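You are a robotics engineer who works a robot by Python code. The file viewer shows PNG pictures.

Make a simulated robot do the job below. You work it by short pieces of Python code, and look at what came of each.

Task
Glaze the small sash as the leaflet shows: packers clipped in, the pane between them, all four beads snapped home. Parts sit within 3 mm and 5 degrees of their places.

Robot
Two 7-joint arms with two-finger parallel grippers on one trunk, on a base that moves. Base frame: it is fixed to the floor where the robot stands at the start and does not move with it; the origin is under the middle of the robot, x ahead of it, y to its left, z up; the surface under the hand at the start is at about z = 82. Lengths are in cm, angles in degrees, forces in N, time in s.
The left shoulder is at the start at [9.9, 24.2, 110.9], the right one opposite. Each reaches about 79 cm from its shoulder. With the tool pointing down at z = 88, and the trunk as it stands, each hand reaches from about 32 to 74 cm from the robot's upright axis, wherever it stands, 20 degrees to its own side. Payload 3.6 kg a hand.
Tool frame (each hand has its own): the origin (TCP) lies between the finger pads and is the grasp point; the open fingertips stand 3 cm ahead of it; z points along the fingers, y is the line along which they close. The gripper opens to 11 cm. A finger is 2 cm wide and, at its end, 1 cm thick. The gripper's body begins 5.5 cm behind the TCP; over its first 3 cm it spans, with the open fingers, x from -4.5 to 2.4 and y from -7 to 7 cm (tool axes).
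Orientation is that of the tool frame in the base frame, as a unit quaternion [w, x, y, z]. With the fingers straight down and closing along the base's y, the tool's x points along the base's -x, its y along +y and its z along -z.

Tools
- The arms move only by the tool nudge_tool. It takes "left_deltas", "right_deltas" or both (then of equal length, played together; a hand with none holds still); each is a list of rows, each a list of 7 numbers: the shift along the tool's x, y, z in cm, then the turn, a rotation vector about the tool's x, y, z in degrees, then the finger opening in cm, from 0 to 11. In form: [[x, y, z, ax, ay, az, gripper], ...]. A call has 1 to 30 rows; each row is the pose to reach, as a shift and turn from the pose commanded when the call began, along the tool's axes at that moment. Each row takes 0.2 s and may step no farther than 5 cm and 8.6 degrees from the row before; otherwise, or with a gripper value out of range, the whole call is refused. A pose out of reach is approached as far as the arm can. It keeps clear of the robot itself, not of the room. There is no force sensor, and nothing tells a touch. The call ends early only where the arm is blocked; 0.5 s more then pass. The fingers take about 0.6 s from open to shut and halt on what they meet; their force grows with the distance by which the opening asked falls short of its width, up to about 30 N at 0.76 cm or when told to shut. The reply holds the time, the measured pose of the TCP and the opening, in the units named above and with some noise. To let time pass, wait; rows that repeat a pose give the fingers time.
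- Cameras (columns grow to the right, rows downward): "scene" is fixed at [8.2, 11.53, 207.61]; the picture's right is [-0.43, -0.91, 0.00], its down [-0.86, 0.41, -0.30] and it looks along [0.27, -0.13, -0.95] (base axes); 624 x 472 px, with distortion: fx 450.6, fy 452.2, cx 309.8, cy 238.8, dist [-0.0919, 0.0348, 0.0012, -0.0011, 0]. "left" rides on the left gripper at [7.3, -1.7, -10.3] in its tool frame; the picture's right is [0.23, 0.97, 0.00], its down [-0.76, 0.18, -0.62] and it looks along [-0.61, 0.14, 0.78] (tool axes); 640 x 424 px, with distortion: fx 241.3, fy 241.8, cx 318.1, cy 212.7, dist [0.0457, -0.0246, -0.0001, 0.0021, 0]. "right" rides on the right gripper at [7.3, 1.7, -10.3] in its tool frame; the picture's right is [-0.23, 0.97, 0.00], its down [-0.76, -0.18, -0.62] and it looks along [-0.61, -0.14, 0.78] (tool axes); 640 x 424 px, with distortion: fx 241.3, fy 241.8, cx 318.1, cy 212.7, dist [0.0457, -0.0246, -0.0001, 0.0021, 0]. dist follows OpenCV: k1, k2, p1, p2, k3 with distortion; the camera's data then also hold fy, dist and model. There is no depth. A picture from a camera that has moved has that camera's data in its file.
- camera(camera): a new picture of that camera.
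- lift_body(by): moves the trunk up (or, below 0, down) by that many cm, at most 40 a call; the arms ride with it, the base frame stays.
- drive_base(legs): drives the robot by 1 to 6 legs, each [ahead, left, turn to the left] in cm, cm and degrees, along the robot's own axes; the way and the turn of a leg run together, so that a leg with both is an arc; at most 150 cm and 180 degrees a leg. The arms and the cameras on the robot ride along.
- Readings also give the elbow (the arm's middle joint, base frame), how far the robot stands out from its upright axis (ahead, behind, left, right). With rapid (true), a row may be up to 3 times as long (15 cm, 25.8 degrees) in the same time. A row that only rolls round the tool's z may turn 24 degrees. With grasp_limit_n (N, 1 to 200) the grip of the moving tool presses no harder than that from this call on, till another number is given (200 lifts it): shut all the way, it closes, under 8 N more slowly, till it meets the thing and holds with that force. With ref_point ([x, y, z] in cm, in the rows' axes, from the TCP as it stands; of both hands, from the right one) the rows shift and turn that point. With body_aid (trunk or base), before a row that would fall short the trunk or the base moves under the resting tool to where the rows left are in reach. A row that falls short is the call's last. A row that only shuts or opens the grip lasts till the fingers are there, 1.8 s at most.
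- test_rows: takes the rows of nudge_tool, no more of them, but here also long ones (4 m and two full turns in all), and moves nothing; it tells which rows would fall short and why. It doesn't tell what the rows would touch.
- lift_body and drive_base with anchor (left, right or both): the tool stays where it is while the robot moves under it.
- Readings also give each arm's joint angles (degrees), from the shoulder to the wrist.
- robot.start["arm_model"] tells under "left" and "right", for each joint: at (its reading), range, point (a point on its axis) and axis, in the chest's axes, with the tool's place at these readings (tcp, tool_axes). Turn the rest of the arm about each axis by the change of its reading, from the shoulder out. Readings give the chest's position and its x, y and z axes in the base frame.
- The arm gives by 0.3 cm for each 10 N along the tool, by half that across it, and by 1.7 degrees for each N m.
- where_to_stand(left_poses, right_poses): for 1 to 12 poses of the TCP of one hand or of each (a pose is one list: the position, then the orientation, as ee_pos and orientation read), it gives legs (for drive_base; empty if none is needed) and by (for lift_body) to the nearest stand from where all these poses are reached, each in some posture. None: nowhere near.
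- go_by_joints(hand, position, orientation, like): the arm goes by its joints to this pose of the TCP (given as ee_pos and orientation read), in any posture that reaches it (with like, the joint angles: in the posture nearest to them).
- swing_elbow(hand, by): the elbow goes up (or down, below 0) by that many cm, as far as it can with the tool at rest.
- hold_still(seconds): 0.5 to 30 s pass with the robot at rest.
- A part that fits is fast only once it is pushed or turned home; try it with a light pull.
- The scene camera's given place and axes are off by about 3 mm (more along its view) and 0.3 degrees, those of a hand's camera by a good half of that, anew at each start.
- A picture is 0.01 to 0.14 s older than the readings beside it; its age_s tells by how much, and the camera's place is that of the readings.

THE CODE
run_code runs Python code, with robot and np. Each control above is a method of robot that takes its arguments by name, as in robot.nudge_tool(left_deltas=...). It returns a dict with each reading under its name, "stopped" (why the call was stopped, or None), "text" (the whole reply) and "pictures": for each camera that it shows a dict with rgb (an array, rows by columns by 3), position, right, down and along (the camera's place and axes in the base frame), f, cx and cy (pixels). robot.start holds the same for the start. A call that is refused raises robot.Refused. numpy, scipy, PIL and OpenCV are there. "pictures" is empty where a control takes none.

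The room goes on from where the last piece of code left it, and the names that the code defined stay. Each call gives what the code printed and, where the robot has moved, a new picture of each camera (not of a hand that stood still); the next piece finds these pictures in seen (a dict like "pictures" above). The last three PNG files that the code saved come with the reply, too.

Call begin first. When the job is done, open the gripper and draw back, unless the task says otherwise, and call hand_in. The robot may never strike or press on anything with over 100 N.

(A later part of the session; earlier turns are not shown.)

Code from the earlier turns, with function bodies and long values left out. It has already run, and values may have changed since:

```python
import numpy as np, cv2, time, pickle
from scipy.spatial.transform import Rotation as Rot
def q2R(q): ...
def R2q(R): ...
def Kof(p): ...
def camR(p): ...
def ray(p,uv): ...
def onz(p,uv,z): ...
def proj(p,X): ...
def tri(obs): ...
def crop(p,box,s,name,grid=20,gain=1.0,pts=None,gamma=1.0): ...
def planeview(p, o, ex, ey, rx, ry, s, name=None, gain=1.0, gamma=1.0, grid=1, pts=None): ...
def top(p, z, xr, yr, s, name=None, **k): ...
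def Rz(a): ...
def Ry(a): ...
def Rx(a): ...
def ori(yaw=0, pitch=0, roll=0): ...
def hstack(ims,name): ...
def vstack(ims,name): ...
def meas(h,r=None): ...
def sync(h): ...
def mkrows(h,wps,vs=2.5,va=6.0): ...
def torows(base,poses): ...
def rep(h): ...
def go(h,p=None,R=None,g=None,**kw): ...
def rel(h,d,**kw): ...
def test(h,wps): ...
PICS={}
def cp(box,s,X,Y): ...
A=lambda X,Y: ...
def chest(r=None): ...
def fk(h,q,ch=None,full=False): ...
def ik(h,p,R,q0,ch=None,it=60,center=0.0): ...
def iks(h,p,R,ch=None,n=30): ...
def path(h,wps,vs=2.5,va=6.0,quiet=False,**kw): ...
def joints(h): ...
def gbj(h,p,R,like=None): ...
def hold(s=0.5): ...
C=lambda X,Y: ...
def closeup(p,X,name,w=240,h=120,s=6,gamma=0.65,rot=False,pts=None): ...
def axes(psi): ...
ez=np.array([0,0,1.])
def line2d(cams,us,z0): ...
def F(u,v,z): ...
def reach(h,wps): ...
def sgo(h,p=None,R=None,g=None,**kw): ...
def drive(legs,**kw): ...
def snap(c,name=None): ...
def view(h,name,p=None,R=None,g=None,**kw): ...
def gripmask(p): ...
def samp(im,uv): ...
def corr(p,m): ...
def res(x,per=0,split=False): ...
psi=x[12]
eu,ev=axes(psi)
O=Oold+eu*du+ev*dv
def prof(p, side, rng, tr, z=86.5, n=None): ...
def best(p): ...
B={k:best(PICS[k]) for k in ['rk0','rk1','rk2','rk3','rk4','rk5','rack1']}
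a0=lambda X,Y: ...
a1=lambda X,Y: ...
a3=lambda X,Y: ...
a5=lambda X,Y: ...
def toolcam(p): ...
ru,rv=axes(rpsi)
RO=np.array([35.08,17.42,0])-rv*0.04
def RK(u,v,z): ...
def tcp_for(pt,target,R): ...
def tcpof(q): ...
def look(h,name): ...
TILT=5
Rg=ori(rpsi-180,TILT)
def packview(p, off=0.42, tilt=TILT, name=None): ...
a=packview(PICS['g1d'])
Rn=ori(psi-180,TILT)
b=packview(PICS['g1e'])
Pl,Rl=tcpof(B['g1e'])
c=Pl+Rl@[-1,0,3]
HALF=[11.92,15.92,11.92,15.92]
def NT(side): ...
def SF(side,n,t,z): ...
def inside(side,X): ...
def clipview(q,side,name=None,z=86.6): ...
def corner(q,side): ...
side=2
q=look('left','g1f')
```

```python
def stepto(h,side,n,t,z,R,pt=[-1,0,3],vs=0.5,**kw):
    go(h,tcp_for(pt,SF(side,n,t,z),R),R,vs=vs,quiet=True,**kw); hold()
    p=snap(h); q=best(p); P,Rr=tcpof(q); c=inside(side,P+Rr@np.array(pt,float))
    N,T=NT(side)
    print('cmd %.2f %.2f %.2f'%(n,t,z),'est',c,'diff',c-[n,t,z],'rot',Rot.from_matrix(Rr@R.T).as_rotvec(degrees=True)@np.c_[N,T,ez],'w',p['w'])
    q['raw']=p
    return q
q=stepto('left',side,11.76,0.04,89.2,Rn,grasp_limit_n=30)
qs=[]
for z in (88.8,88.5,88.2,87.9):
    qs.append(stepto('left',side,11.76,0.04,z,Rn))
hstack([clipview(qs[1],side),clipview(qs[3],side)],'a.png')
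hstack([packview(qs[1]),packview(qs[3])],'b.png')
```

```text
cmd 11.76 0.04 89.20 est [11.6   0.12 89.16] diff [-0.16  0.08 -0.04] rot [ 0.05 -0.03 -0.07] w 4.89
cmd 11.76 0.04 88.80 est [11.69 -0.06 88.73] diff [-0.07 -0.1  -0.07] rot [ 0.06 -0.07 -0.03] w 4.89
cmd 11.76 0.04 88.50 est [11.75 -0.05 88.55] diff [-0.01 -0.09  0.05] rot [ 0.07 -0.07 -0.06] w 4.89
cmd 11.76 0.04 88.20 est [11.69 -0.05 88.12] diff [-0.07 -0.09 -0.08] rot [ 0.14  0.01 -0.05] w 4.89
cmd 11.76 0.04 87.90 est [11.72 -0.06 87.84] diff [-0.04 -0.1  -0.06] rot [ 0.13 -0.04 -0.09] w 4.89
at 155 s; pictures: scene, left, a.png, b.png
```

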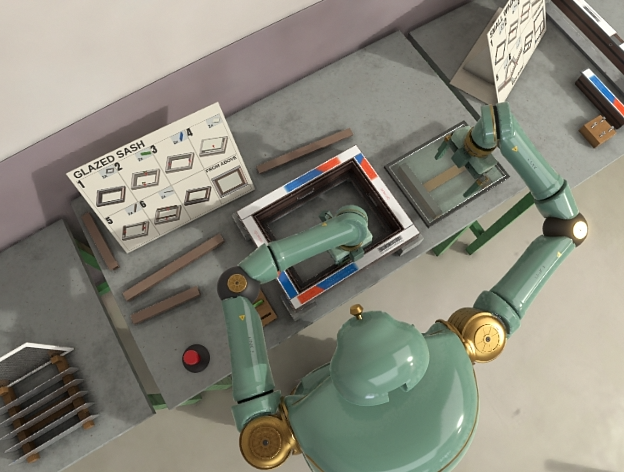

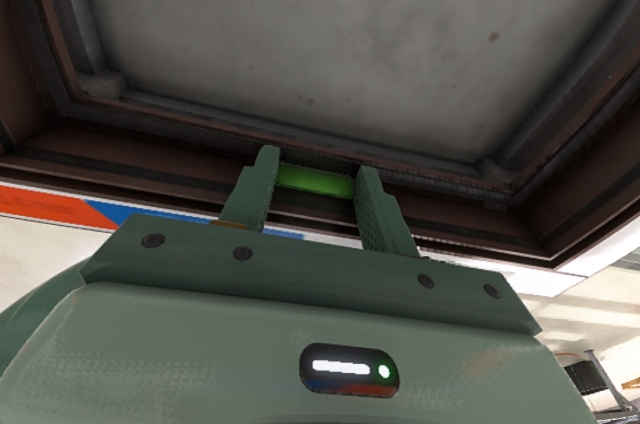

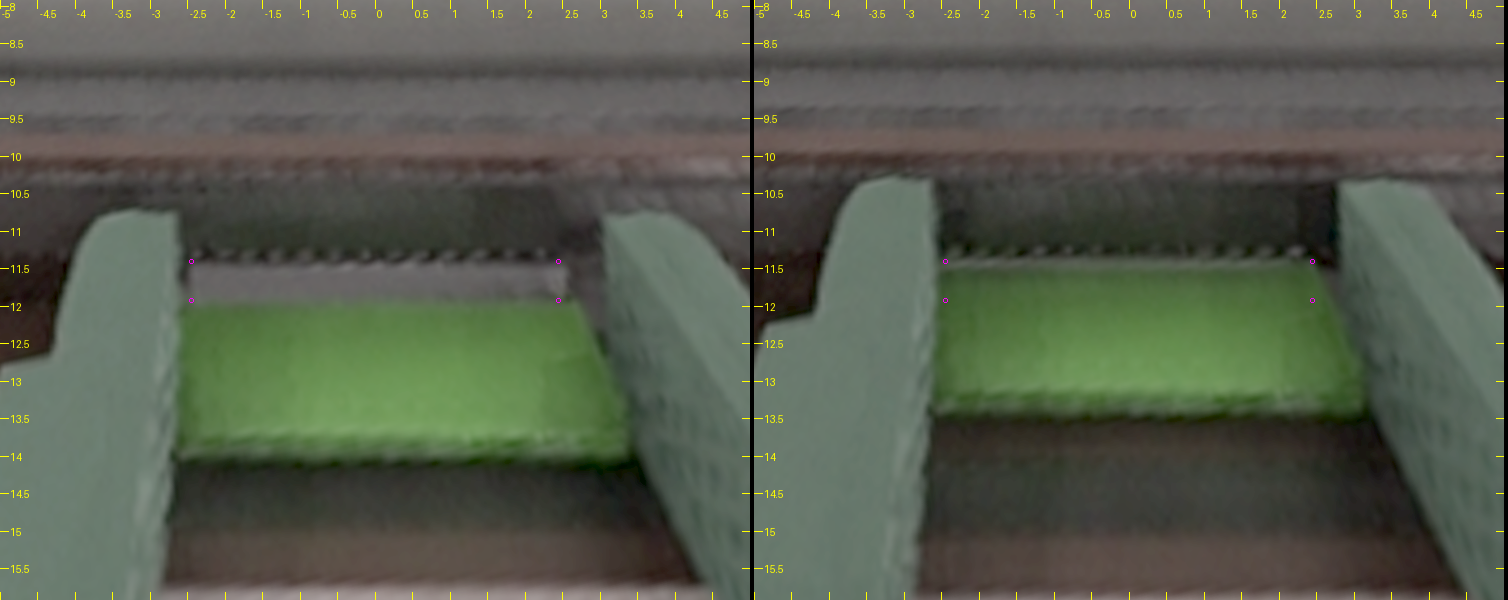

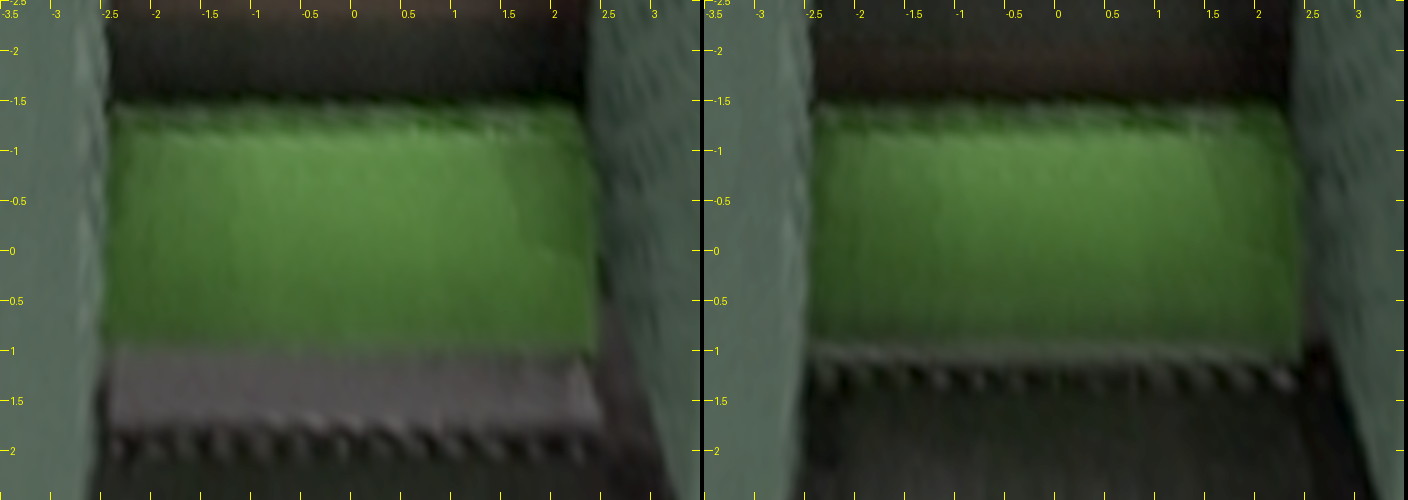

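```python
qs=[]
for z in (87.7,87.5,87.3,87.1):
    qs.append(stepto('left',side,11.78,0.06,z,Rn))
hstack([clipview(qs[1],side),clipview(qs[3],side)],'a.png')
hstack([packview(qs[1]),packview(qs[3])],'b.png')
```

```text
cmd 11.78 0.06 87.70 est [11.77 -0.02 87.85] diff [-0.01 -0.08  0.15] rot [ 0.13 -0.11 -0.1 ] w 4.89
cmd 11.78 0.06 87.50 est [11.78 -0.02 87.86] diff [ 0.   -0.08  0.36] rot [ 0.13 -0.12 -0.16] w 4.89
cmd 11.78 0.06 87.30 est [11.76 -0.01 87.88] diff [-0.02 -0.07  0.58] rot [ 0.1  -0.15 -0.19] w 4.89
cmd 11.78 0.06 87.10 est [11.76 -0.02 87.88] diff [-0.02 -0.08  0.78] rot [ 0.26 -0.24 -0.2 ] w 4.89
at 159 s; pictures: scene, a.png, b.png
```

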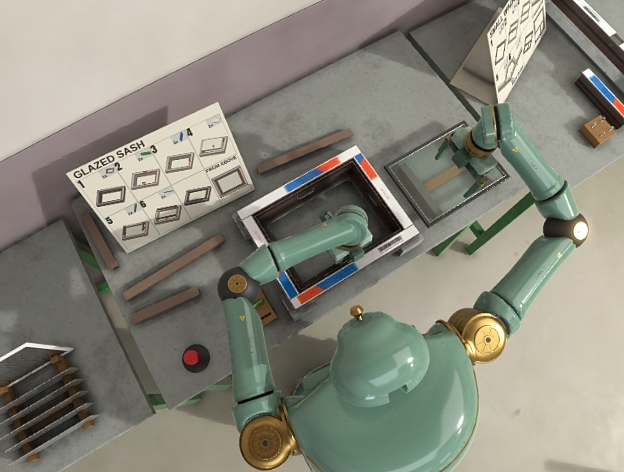

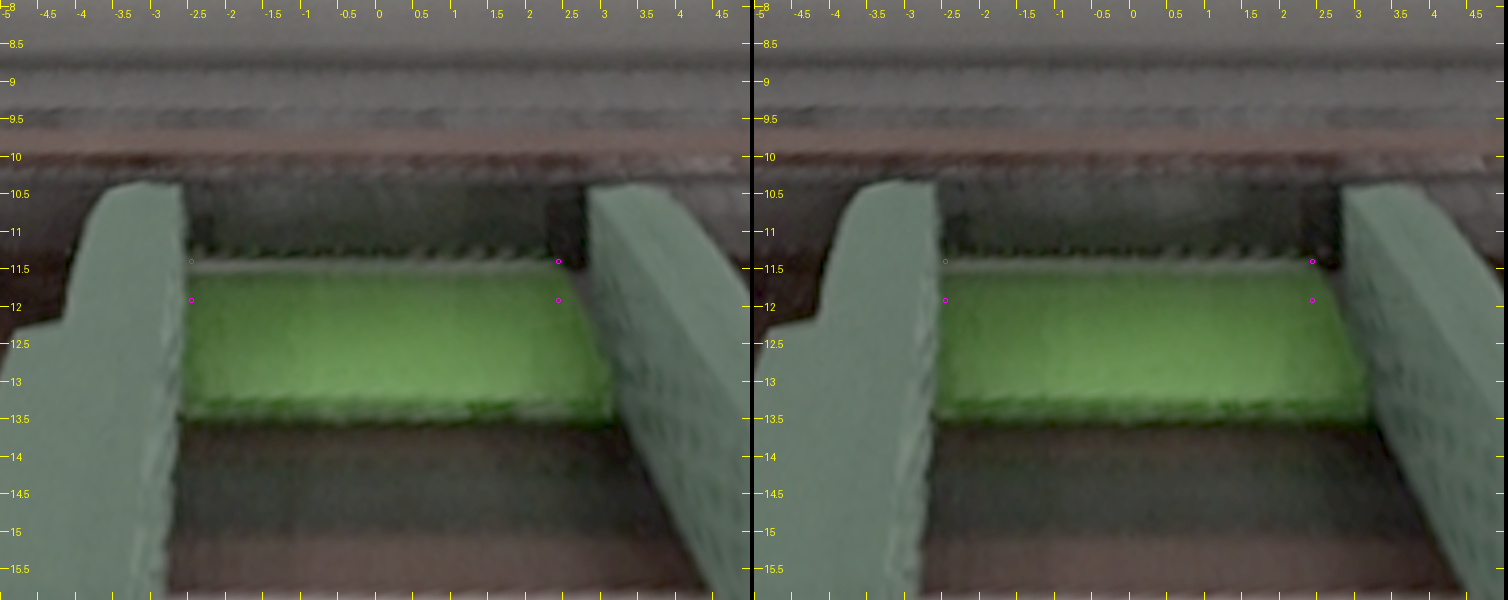

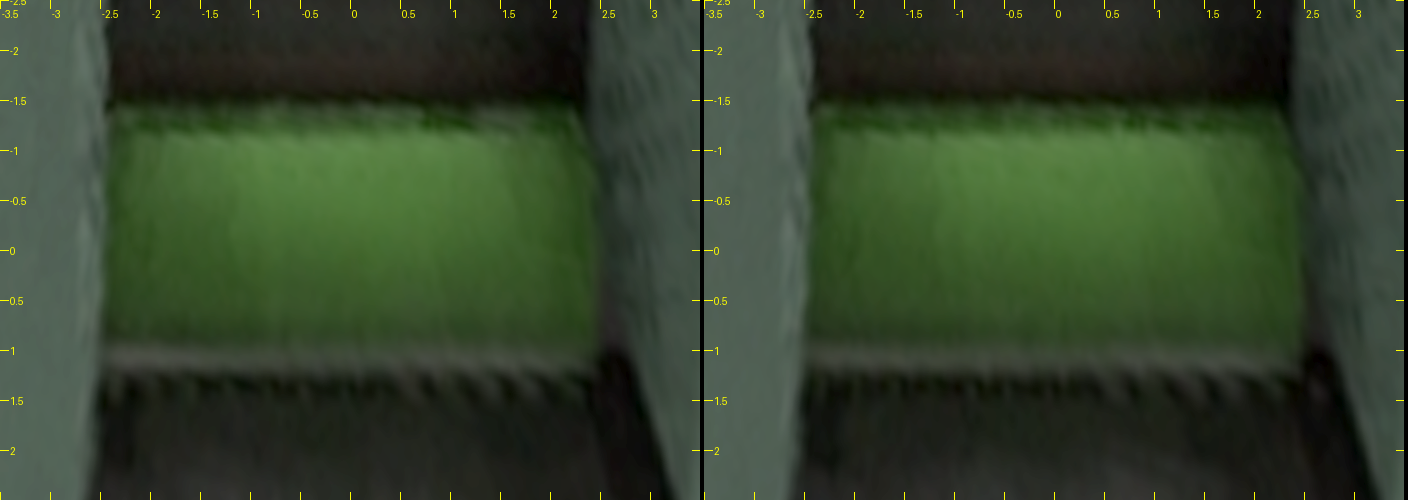

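```python
qs=[]
for z in (87.85,88.0,88.15):
    qs.append(stepto('left',side,11.78,0.02,z,Rn))
hstack([packview(qs[0]),packview(qs[2])],'b.png')
```

```text
cmd 11.78 0.02 87.85 est [11.8   0.07 87.8 ] diff [ 0.02  0.05 -0.05] rot [ 0.19 -0.16 -0.2 ] w 4.89
cmd 11.78 0.02 88.00 est [11.8   0.07 87.8 ] diff [ 0.02  0.05 -0.2 ] rot [ 0.18 -0.15 -0.19] w 4.89
cmd 11.78 0.02 88.15 est [11.79  0.06 87.8 ] diff [ 0.01  0.04 -0.35] rot [ 0.16 -0.13 -0.21] w 4.89
at 161 s; pictures: scene, b.png
```

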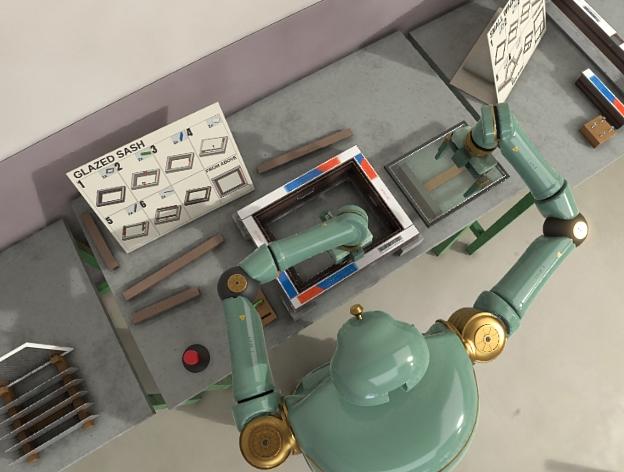

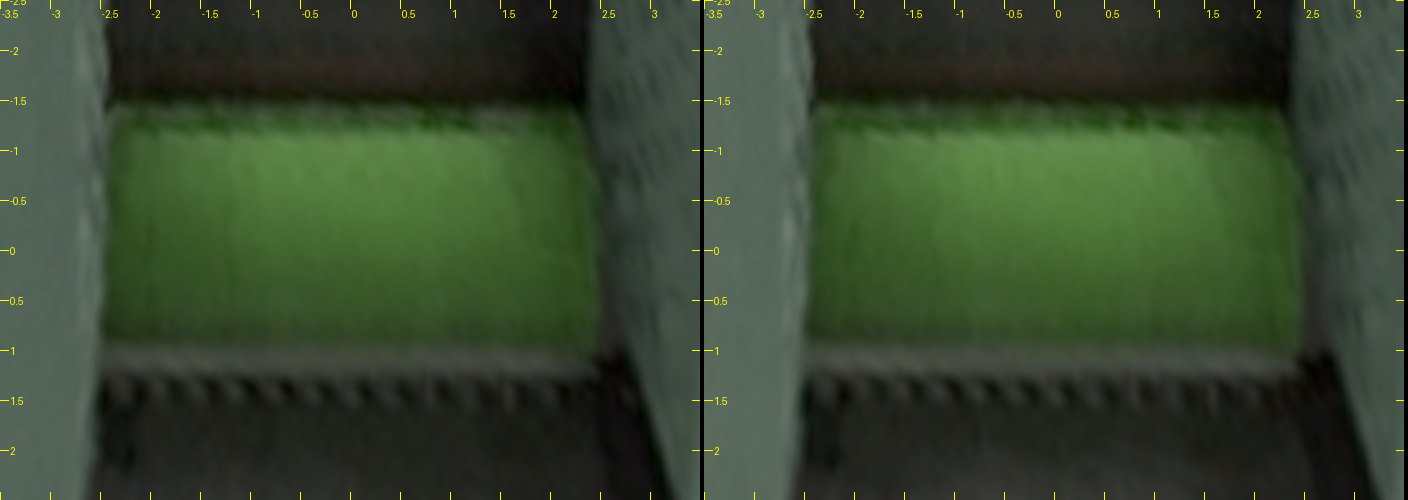

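```python
stepto('left',side,11.78,0.02,87.83,Rn)
go('left',g=6.4); hold()
go('left',tcp_for([-1,0,3],SF(side,11.3,0,89.8),Rn),vs=1)
go('left',tcp_for([-1,0,3],SF(side,11.0,0,94),Rn))
q=look('left','g1done')
N,T=NT(side)
a=clipview(q,side); b=planeview(q,SF(side,11.42,0,0),T,-ez,(-5,5),(-91,-85),75,None,grid=.5,gamma=.6); hstack([a,b],'a.png')
sgo('left',F(-8,0,99))
G2=tcp_for([-1,0,3],RK(-2.0-0.25+0.08-0.04,0,83.8),Rg)
sgo('left',[G2[0],G2[1],99],Rg)
go('left',G2+ez*1.8)
def rackview(q,u0,name):
    P,R=tcpof(q);print('corner in rack frame',(P+R@[-1,0,3]-RO)@np.c_[ru,rv,ez])
    pts=[(v,-(u+d)) for u,L in((-5.98,2.7),(-1.99,2.7),(2.0,2.05),(5.99,2.05)) for d in(-.35,.35) for v in(-L,L)]
    a=planeview(q,RK(0,0,83.33),rv,-ru,(-5,5),(-u0-5,-u0+3.5),75,None,grid=.5,gamma=.8,pts=pts)
    b=planeview(q,RK(0,0,84.95),rv,-ru,(-5,5),(-u0-5,-u0+3.5),75,None,grid=.5,gamma=.8)
    hstack([a,b],name)
go('left',G2,vs=1.0)
q=look('left','g2a'); rackview(q,-2,'b.png')
```

```text
cmd 11.78 0.02 87.83 est [11.78  0.06 87.8 ] diff [ 0.    0.04 -0.03] rot [ 0.25 -0.09 -0.19] w 4.89
left t 163.1 pos [ 34.03 -11.34  90.68] err [ 0.12  0.09 -0.05] rot err [ 0.16  0.06 -0.07] w 6.4
left t 164.7 pos [ 34.4  -11.31  92.64] err [ 0.02  0.04 -0.06] rot err [ 0.16  0.06 -0.18] w 6.4
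left t 165.4 pos [ 34.69 -11.26  96.92] err [0.01 0.06 0.02] rot err [ 0.06 -0.29 -0.18] w 6.4
g1done est [ 34.66 -11.25  96.9 ] est-cmd [-0.02  0.06 -0.01] rot [ 0.24 -0.05 -0.22] w 6.4
left t 166.7 pos [ 36.61 -11.04  99.06] err [0.2  0.08 0.06] rot err [ 0.16 -0.06 -0.3 ] w 6.4
left t 169.6 pos [34.08 17.46 98.89] err [-0.06  0.19 -0.11] rot err [-0.15 -0.3   0.13] w 6.4
left t 170.9 pos [34.4  17.56 88.42] err [ 0.26  0.29 -0.08] rot err [-0.04 -0.06  0.13] w 6.4
left t 171.7 pos [34.26 17.43 86.62] err [ 0.12  0.16 -0.08] rot err [-0.04 -0.06  0.13] w 6.4
g2a est [34.23 17.45 86.65] est-cmd [ 0.1   0.18 -0.05] rot [-0.06 -0.14  0.12] w 6.4
corner in rack frame [-2.09  0.16 83.74]
at 172 s; pictures: scene, left, a.png, b.png
```

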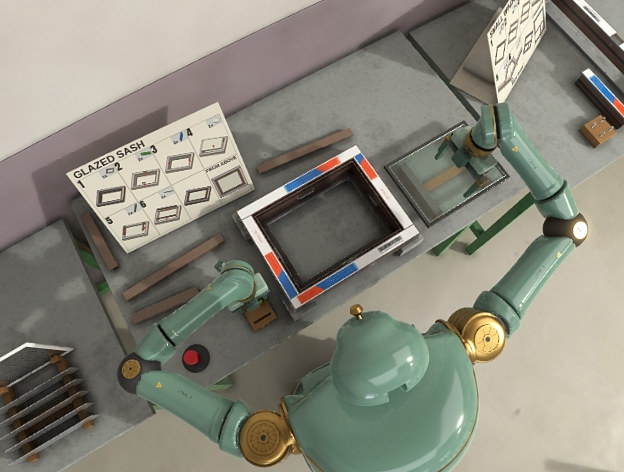

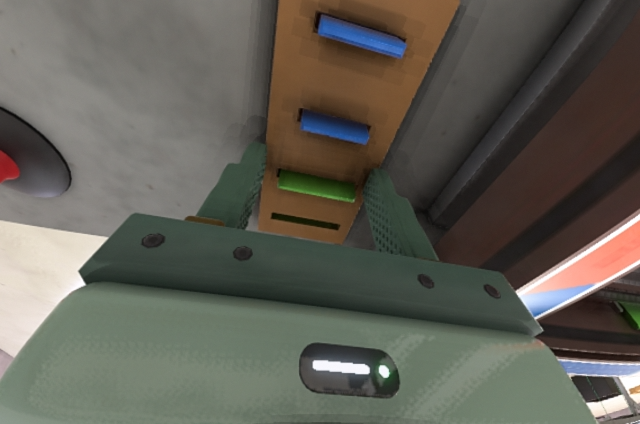

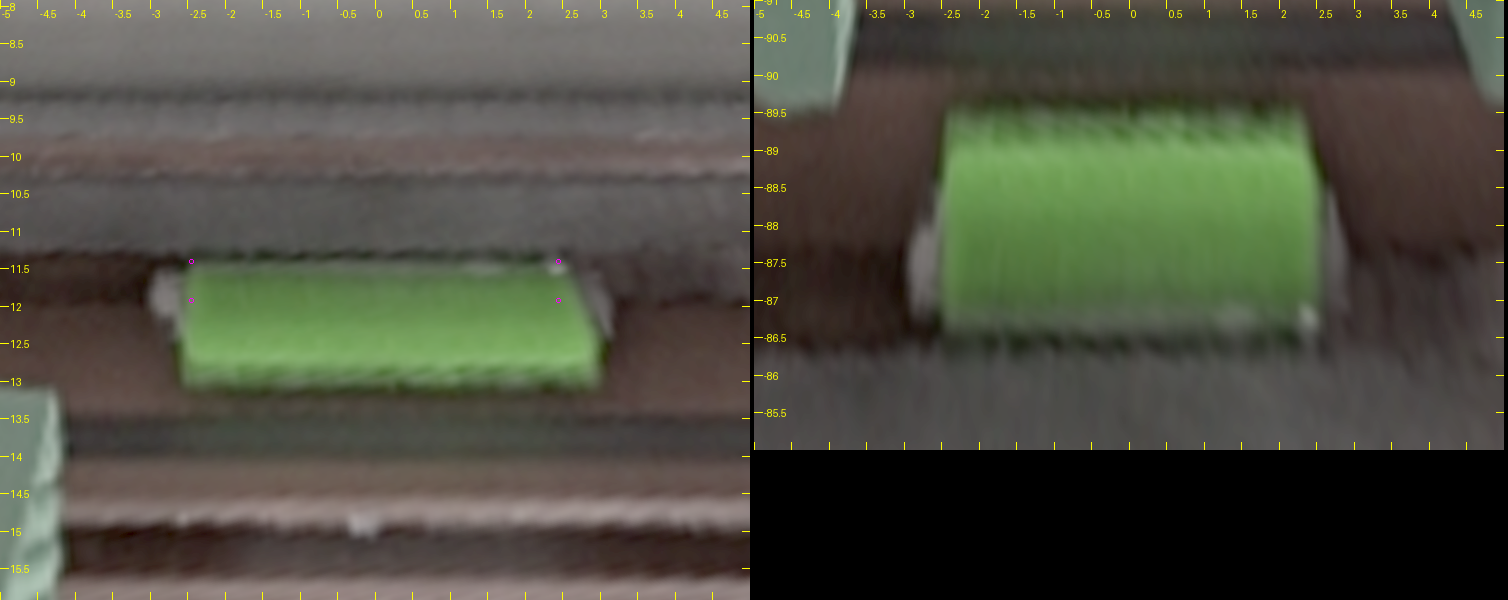

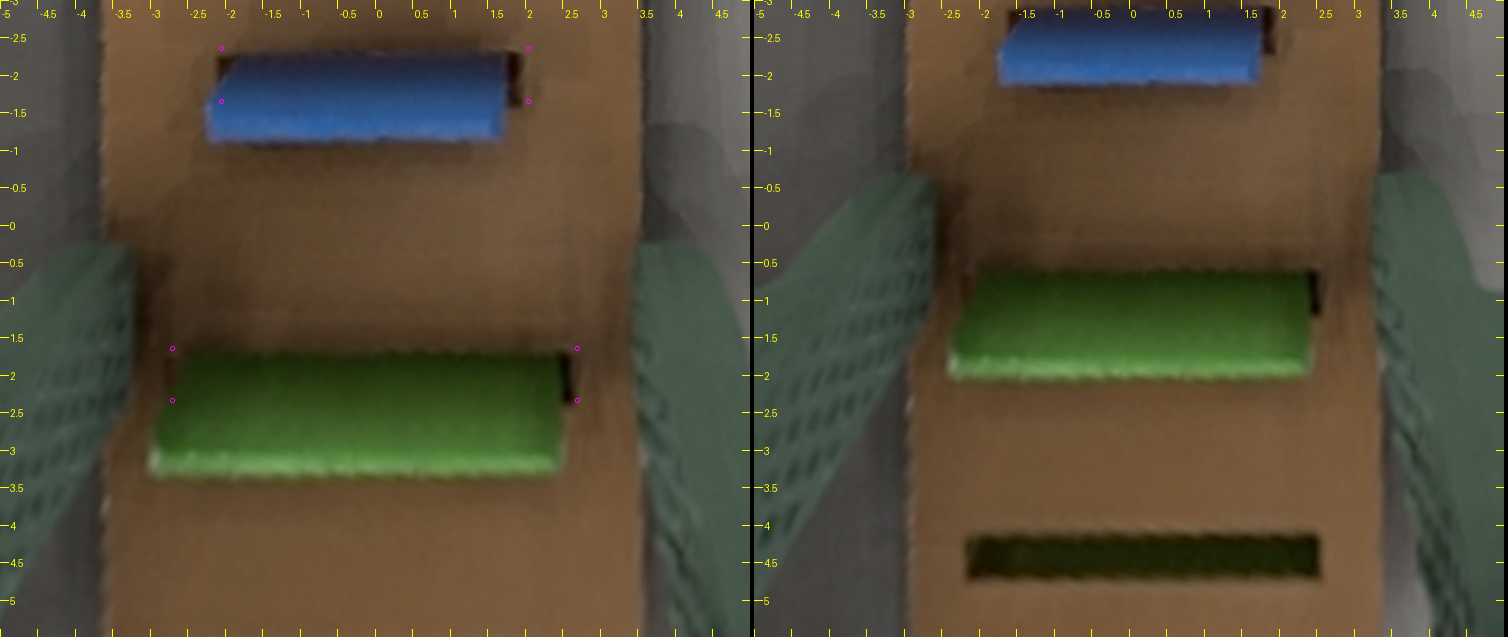

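```python
go('left',G2-ru*0.09-rv*0.16+ez*0.07,vs=1.0)
q=look('left','g2b'); rackview(q,-2,'a.png')
go('left',g=5.4)
go('left',g=3.5,grasp_limit_n=20)
rel('left',[0,0,1.0],vs=0.5); rel('left',[0,0,3.0],vs=1.5)
q2=look('left','g2d')
hstack([packview(PICS['g1d']),packview(PICS['g2d'])],'b.png')
Rf=ori(psi,TILT)
print(reach('left',[([36,16,99],Rg),([42,10,100],ori(psi-90,TILT)),(F(6,2,99),Rf),(tcp_for([-1,0,3],SF(0,11.8,0,87),Rf),Rf)]))
```

```text
left t 172.9 pos [34.33 17.29 86.76] err [ 0.26  0.19 -0.01] rot err [ 0.08 -0.17  0.12] w 6.4
g2b est [34.28 17.26 86.77] est-cmd [0.21 0.16 0.  ] rot [ 0.01 -0.16  0.11] w 6.4
corner in rack frame [-2.07 -0.03 83.87]
left t 173.7 pos [34.21 17.28 86.97] err [0.14 0.18 0.2 ] rot err [ 0.08 -0.17  0.12] w 5.37
left t 174.5 pos [34.23 17.29 86.97] err [0.16 0.19 0.2 ] rot err [-0.04 -0.06  0.13] w 4.9
left t 175.3 pos [34.24 17.31 87.82] err [0.17 0.21 0.05] rot err [-0.04 -0.06  0.13] w 4.9
left t 176.1 pos [34.25 17.03 90.71] err [ 0.18 -0.07 -0.06] rot err [-0.04 -0.06  0.13] w 4.9
g2d est [34.25 17.09 90.7 ] est-cmd [ 0.18 -0.01 -0.07] rot [ 0.02 -0.08  0.1 ] w 4.9
left hand would fall short: row 8 (row 8: joint 2 at its end (1 is at the shoulder); short by 1.8 cm and 0.0 degrees; the last pose is in reach with the trunk moved by -5.0 cm; with body_aid the robot looks for a place from which the rows are in reach)
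False
at 177 s; pictures: scene, left, a.png, b.png
```

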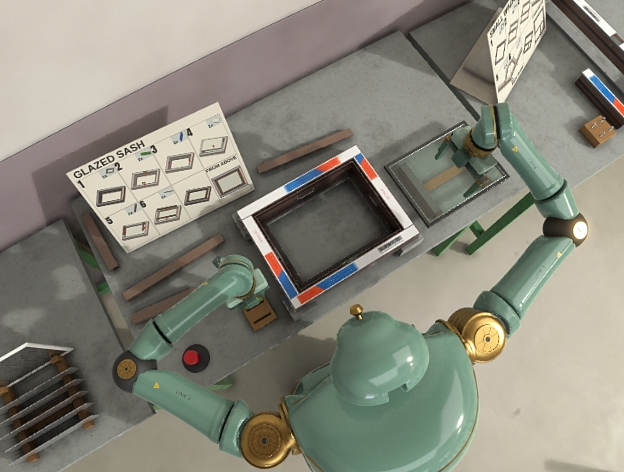

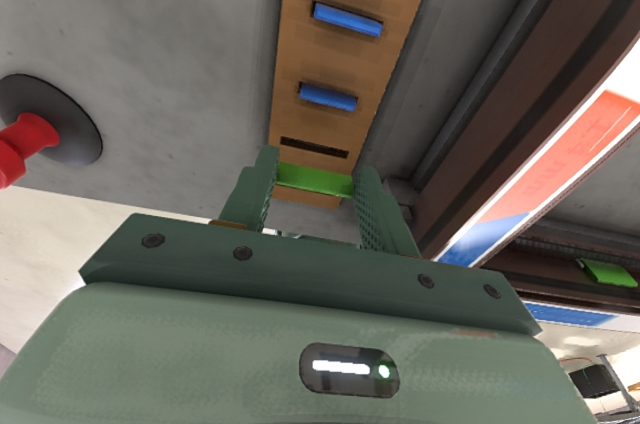

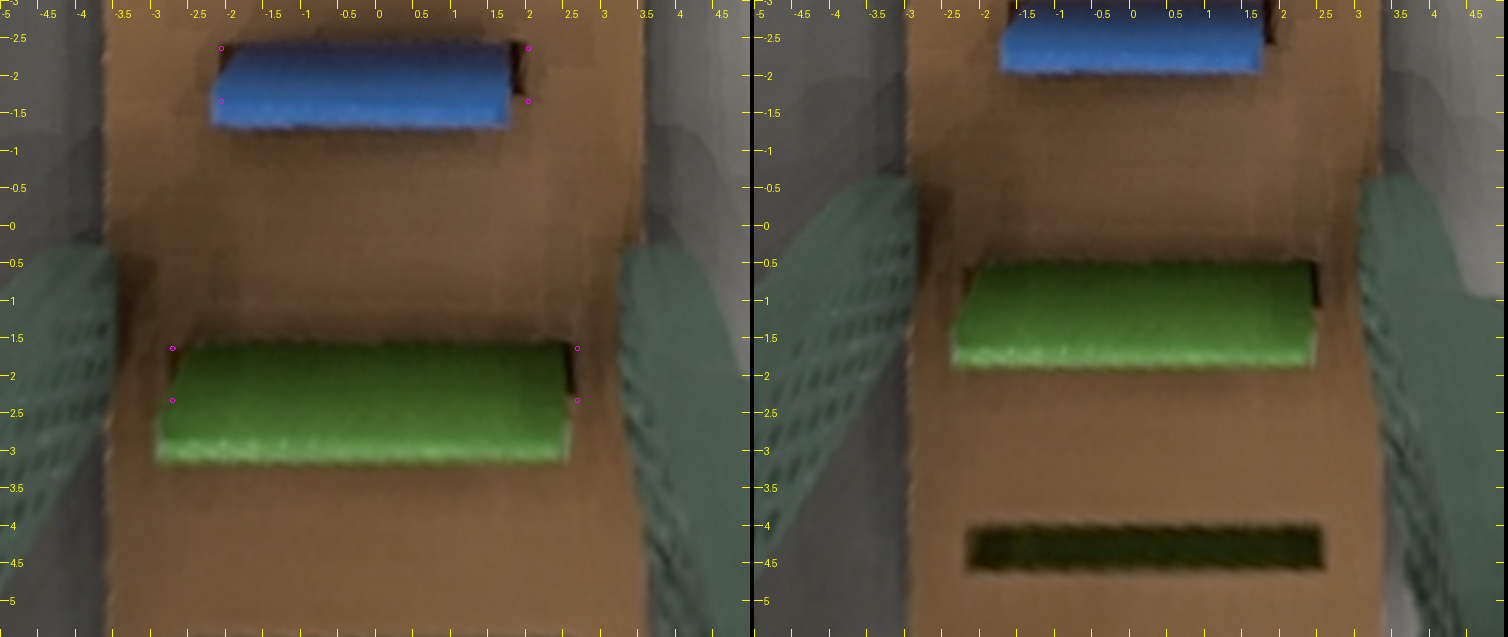

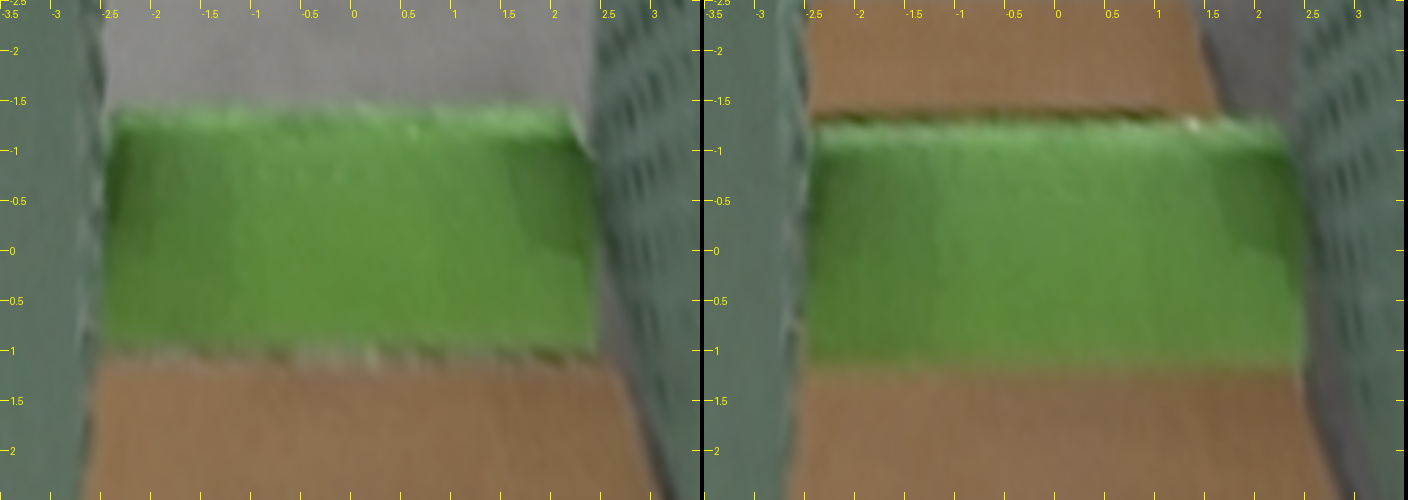

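```python
sgo('left',[35,17,101],Rg)
drive([[5,-14,0]])
ok=reach('left',[([44,2,101],ori(psi-90,TILT)),(F(6,0,99),Rf),(tcp_for([-1,0,3],SF(0,11.8,0,87),Rf),Rf)]);print(ok)
if ok:
    side=0
    go('left',[44,2,101],ori(psi-90,TILT),va=8)
    go('left',F(7,0,99),Rf,va=8)
    go('left',tcp_for([-1,0,3],SF(side,11.3,0,93),Rf),Rf)
    q=stepto('left',side,11.3,0,89.6,Rf,vs=1.5,grasp_limit_n=30); print(joints('left'))
    hstack([clipview(q,side),packview(q)],'a.png')
```

```text
left t 178.1 pos [ 35.02  17.21 100.92] err [ 0.02  0.21 -0.08] rot err [-0.04 -0.06  0.13] w 4.9
stopped None base [-3.02, -13.56, -0.0]
True
left t 183.2 pos [ 43.94   1.85 101.1 ] err [-0.06 -0.15  0.1 ] rot err [-0.12  0.03 -0.15] w 4.9
left t 186.0 pos [51.45 -9.54 98.97] err [ 0.13 -0.11 -0.03] rot err [-0.03 -0.29 -0.06] w 4.9
left t 186.9 pos [54.25 -9.09 95.86] err [-0.09 -0.01 -0.04] rot err [-0.15 -0.18 -0.18] w 4.9
cmd 11.30 0.00 89.60 est [11.28 -0.12 89.53] diff [-0.02 -0.12 -0.07] rot [-0.06 -0.02 -0.23] w 4.86
[ 122.6    9.7 -119.6   79.8  133.2  -79.9   91.1]
at 189 s; pictures: scene, right, left, a.png
```

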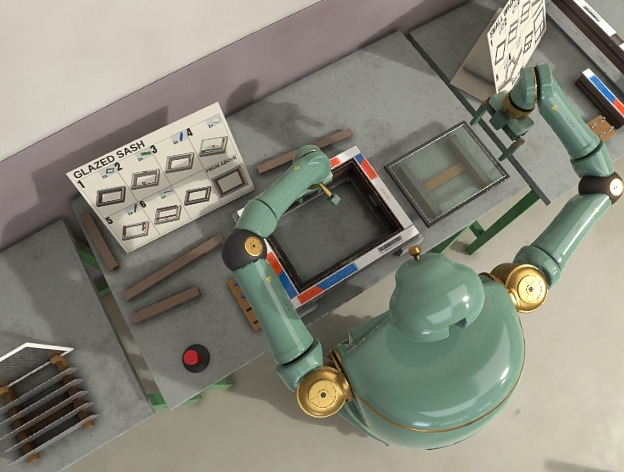

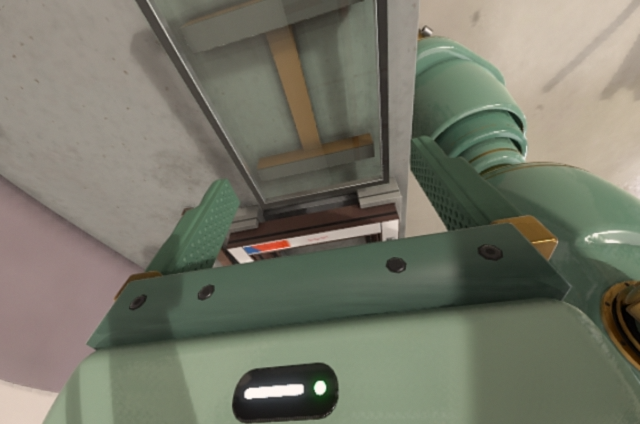

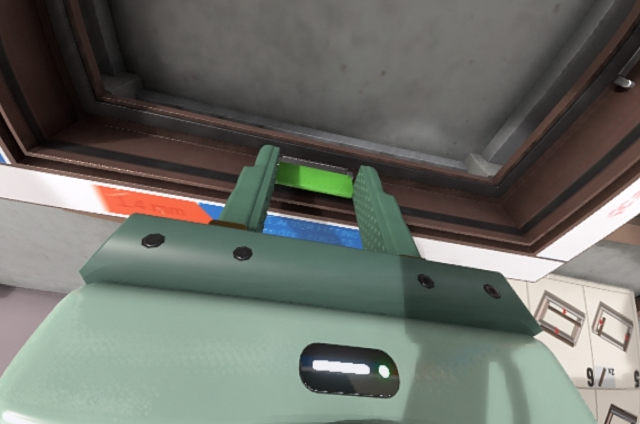

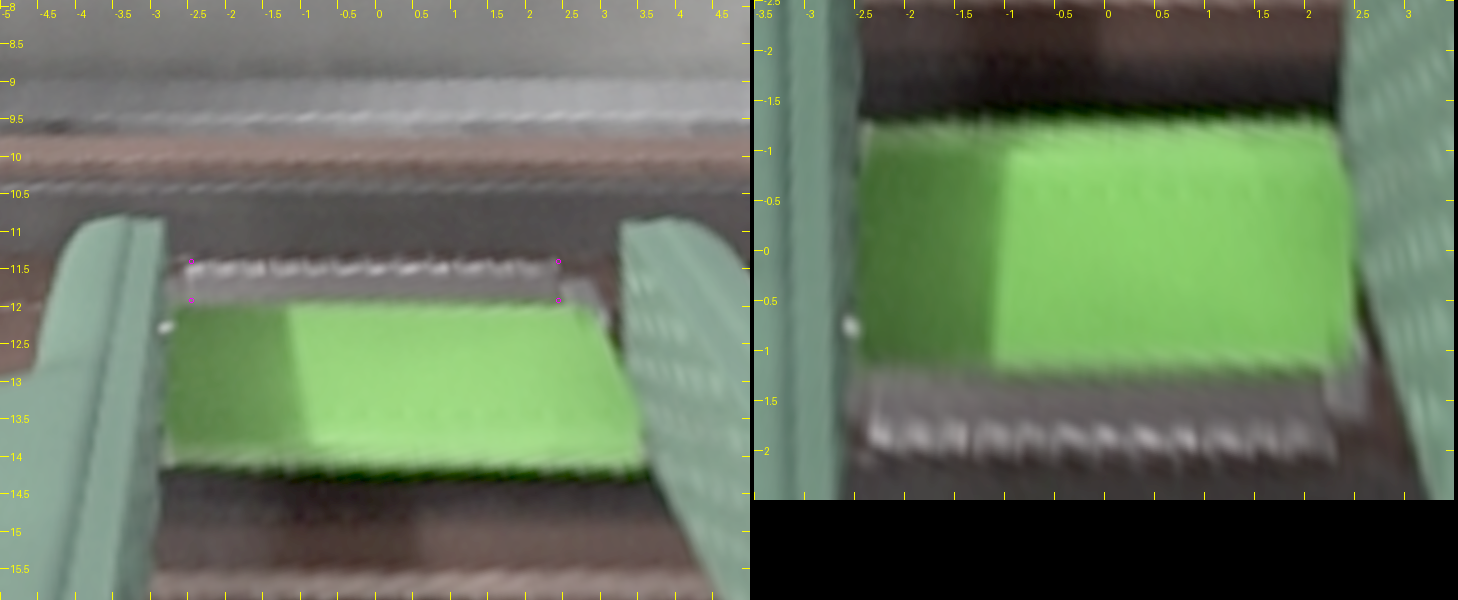

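```python
q=stepto('left',side,11.8,0.1,89.3,Rf)
qs=[]
for z in (88.9,88.5,88.2,87.95):
    qs.append(stepto('left',side,11.82,0.1,z,Rf))
hstack([clipview(qs[0],side),clipview(qs[3],side)],'a.png')
hstack([packview(qs[0]),packview(qs[3])],'b.png')
```

```text
cmd 11.80 0.10 89.30 est [11.65  0.06 89.29] diff [-0.15 -0.04 -0.01] rot [-0.14 -0.05 -0.19] w 4.86
cmd 11.82 0.10 88.90 est [11.84  0.03 88.93] diff [ 0.02 -0.07  0.03] rot [-0.12 -0.04 -0.25] w 4.86
cmd 11.82 0.10 88.50 est [11.79  0.02 88.57] diff [-0.03 -0.08  0.07] rot [-0.15  0.01 -0.23] w 4.86
cmd 11.82 0.10 88.20 est [11.83  0.13 88.25] diff [0.01 0.03 0.05] rot [-0.13 -0.04 -0.19] w 4.86
cmd 11.82 0.10 87.95 est [11.89 -0.11 88.04] diff [ 0.07 -0.21  0.09] rot [-0.05 -0.05 -0.23] w 4.86
at 194 s; pictures: scene, left, a.png, b.png
```

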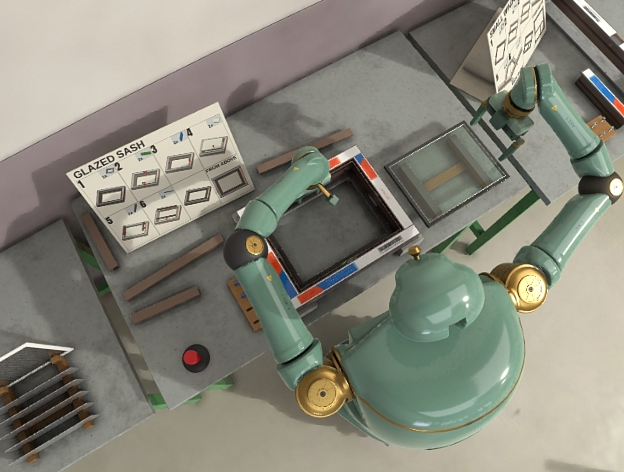

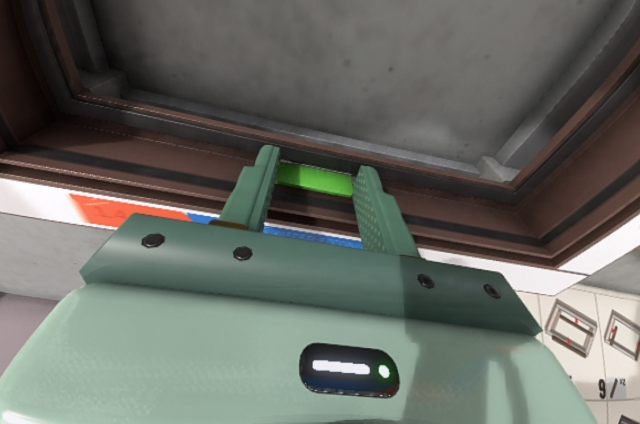

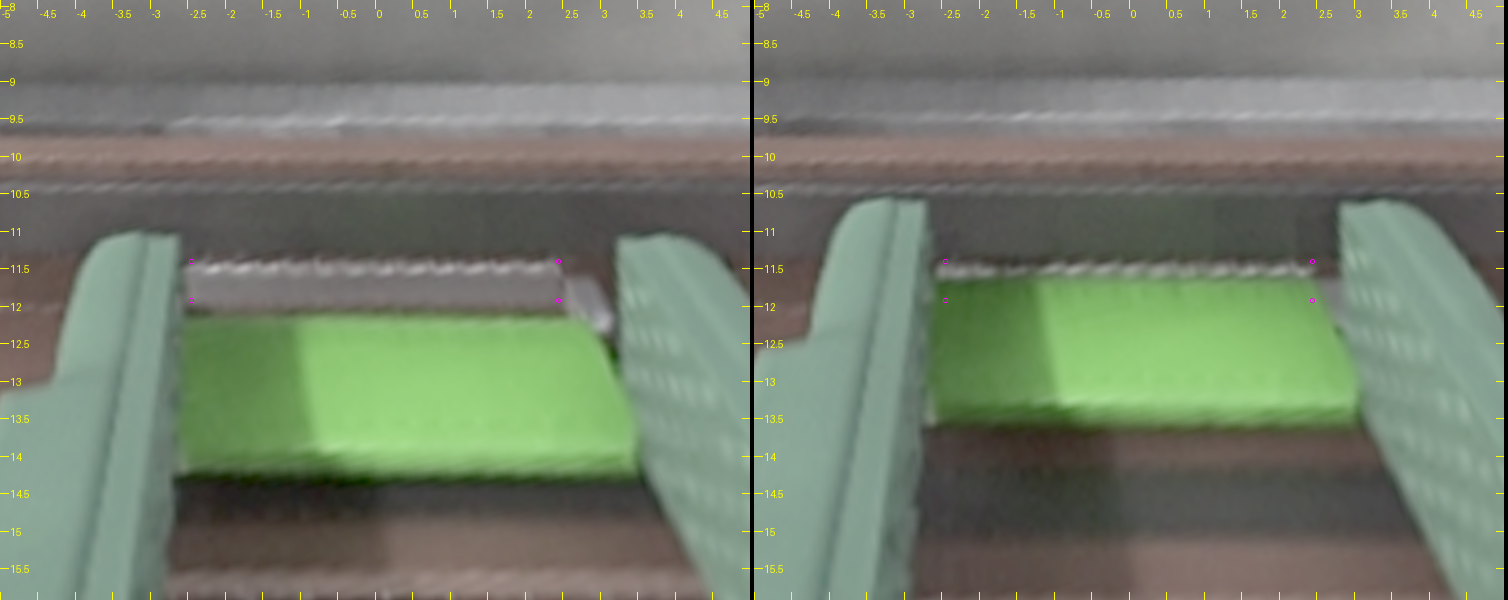

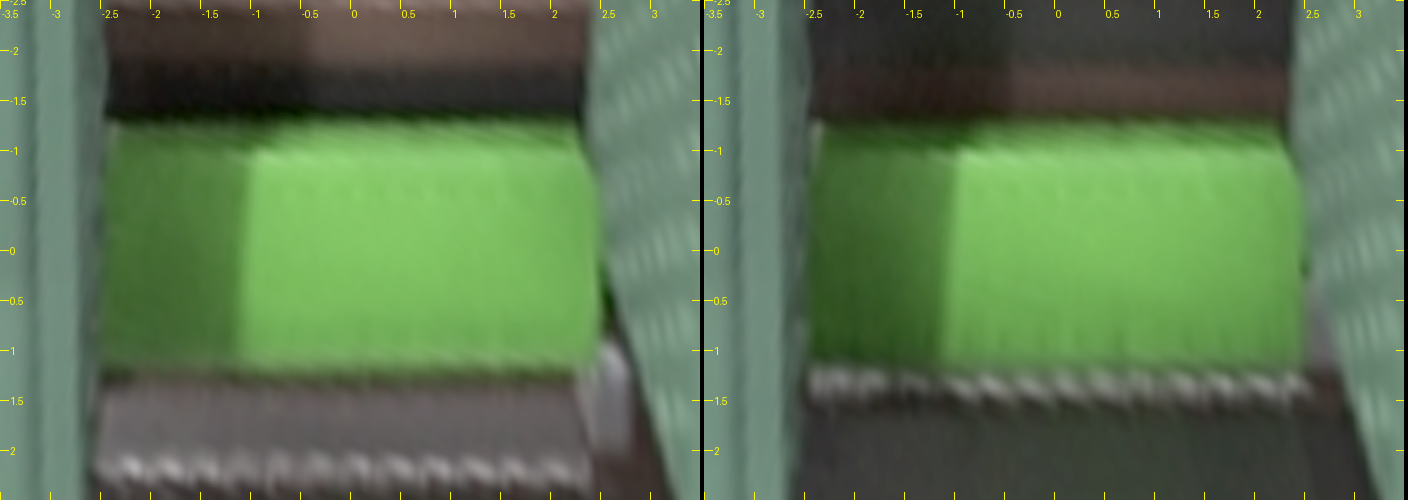

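```python
qs=[]
for z in (87.7,87.45,87.2,87.95,88.1,88.25):
    qs.append(stepto('left',side,11.82,0.1,z,Rf))
hstack([packview(qs[2]),packview(qs[5])],'b.png')
```

```text
cmd 11.82 0.10 87.70 est [11.81  0.09 87.87] diff [-0.01 -0.01  0.17] rot [-0.09 -0.14 -0.22] w 4.86
cmd 11.82 0.10 87.45 est [11.83  0.06 87.91] diff [ 0.01 -0.04  0.46] rot [-0.04 -0.4  -0.25] w 4.86
cmd 11.82 0.10 87.20 est [11.83  0.07 87.9 ] diff [ 0.01 -0.03  0.7 ] rot [-0.02 -0.53 -0.24] w 4.86
cmd 11.82 0.10 87.95 est [11.78  0.05 87.86] diff [-0.04 -0.05 -0.09] rot [-0.06 -0.24 -0.22] w 4.86
cmd 11.82 0.10 88.10 est [11.77  0.05 87.86] diff [-0.05 -0.05 -0.24] rot [-0.07 -0.22 -0.23] w 4.86
cmd 11.82 0.10 88.25 est [11.69  0.05 88.24] diff [-0.13 -0.05 -0.01] rot [-0.07  0.06 -0.23] w 4.86
at 200 s; pictures: scene, b.png
```

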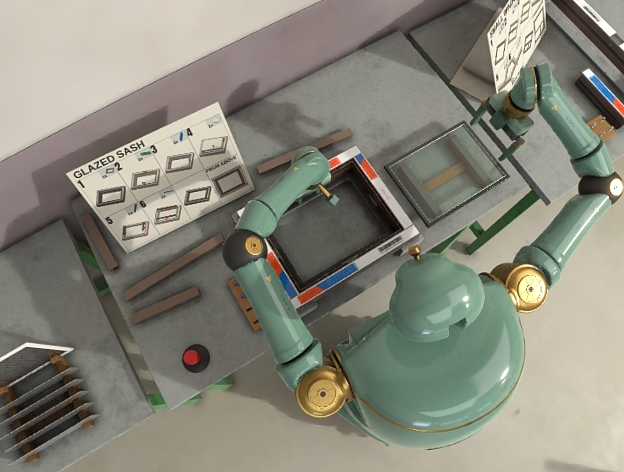

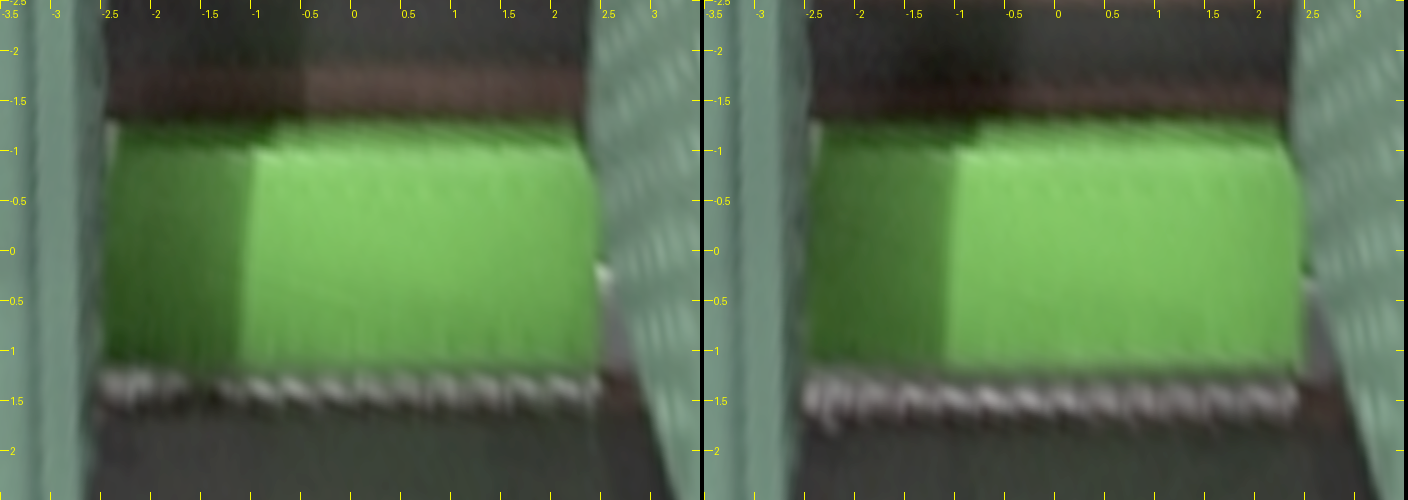

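```python
qs=[]
for z in (88.05,87.85,87.6,87.35,87.15,87.85,88.05):
    qs.append(stepto('left',side,11.84,0.08,z,Rf))
hstack([packview(qs[4]),packview(qs[6])],'b.png')
```

```text
cmd 11.84 0.08 88.05 est [11.76  0.04 87.99] diff [-0.08 -0.04 -0.06] rot [-0.14 -0.04 -0.19] w 4.86
cmd 11.84 0.08 87.85 est [11.89 -0.02 87.88] diff [ 0.05 -0.1   0.03] rot [-0.1  -0.08 -0.23] w 4.86
cmd 11.84 0.08 87.60 est [11.8   0.   87.92] diff [-0.04 -0.08  0.32] rot [-0.03 -0.29 -0.17] w 4.86
cmd 11.84 0.08 87.35 est [11.79 -0.01 87.92] diff [-0.05 -0.09  0.57] rot [-0.03 -0.27 -0.17] w 4.86
cmd 11.84 0.08 87.15 est [11.8  -0.02 87.91] diff [-0.04 -0.1   0.76] rot [-0.04 -0.39 -0.13] w 4.86
cmd 11.84 0.08 87.85 est [11.79 -0.07 87.86] diff [-0.05 -0.15  0.01] rot [-0.06 -0.03 -0.23] w 4.86
cmd 11.84 0.08 88.05 est [11.84  0.   88.13] diff [ 0.   -0.08  0.08] rot [-0.16 -0.03 -0.22] w 4.86
at 207 s; pictures: scene, b.png
```

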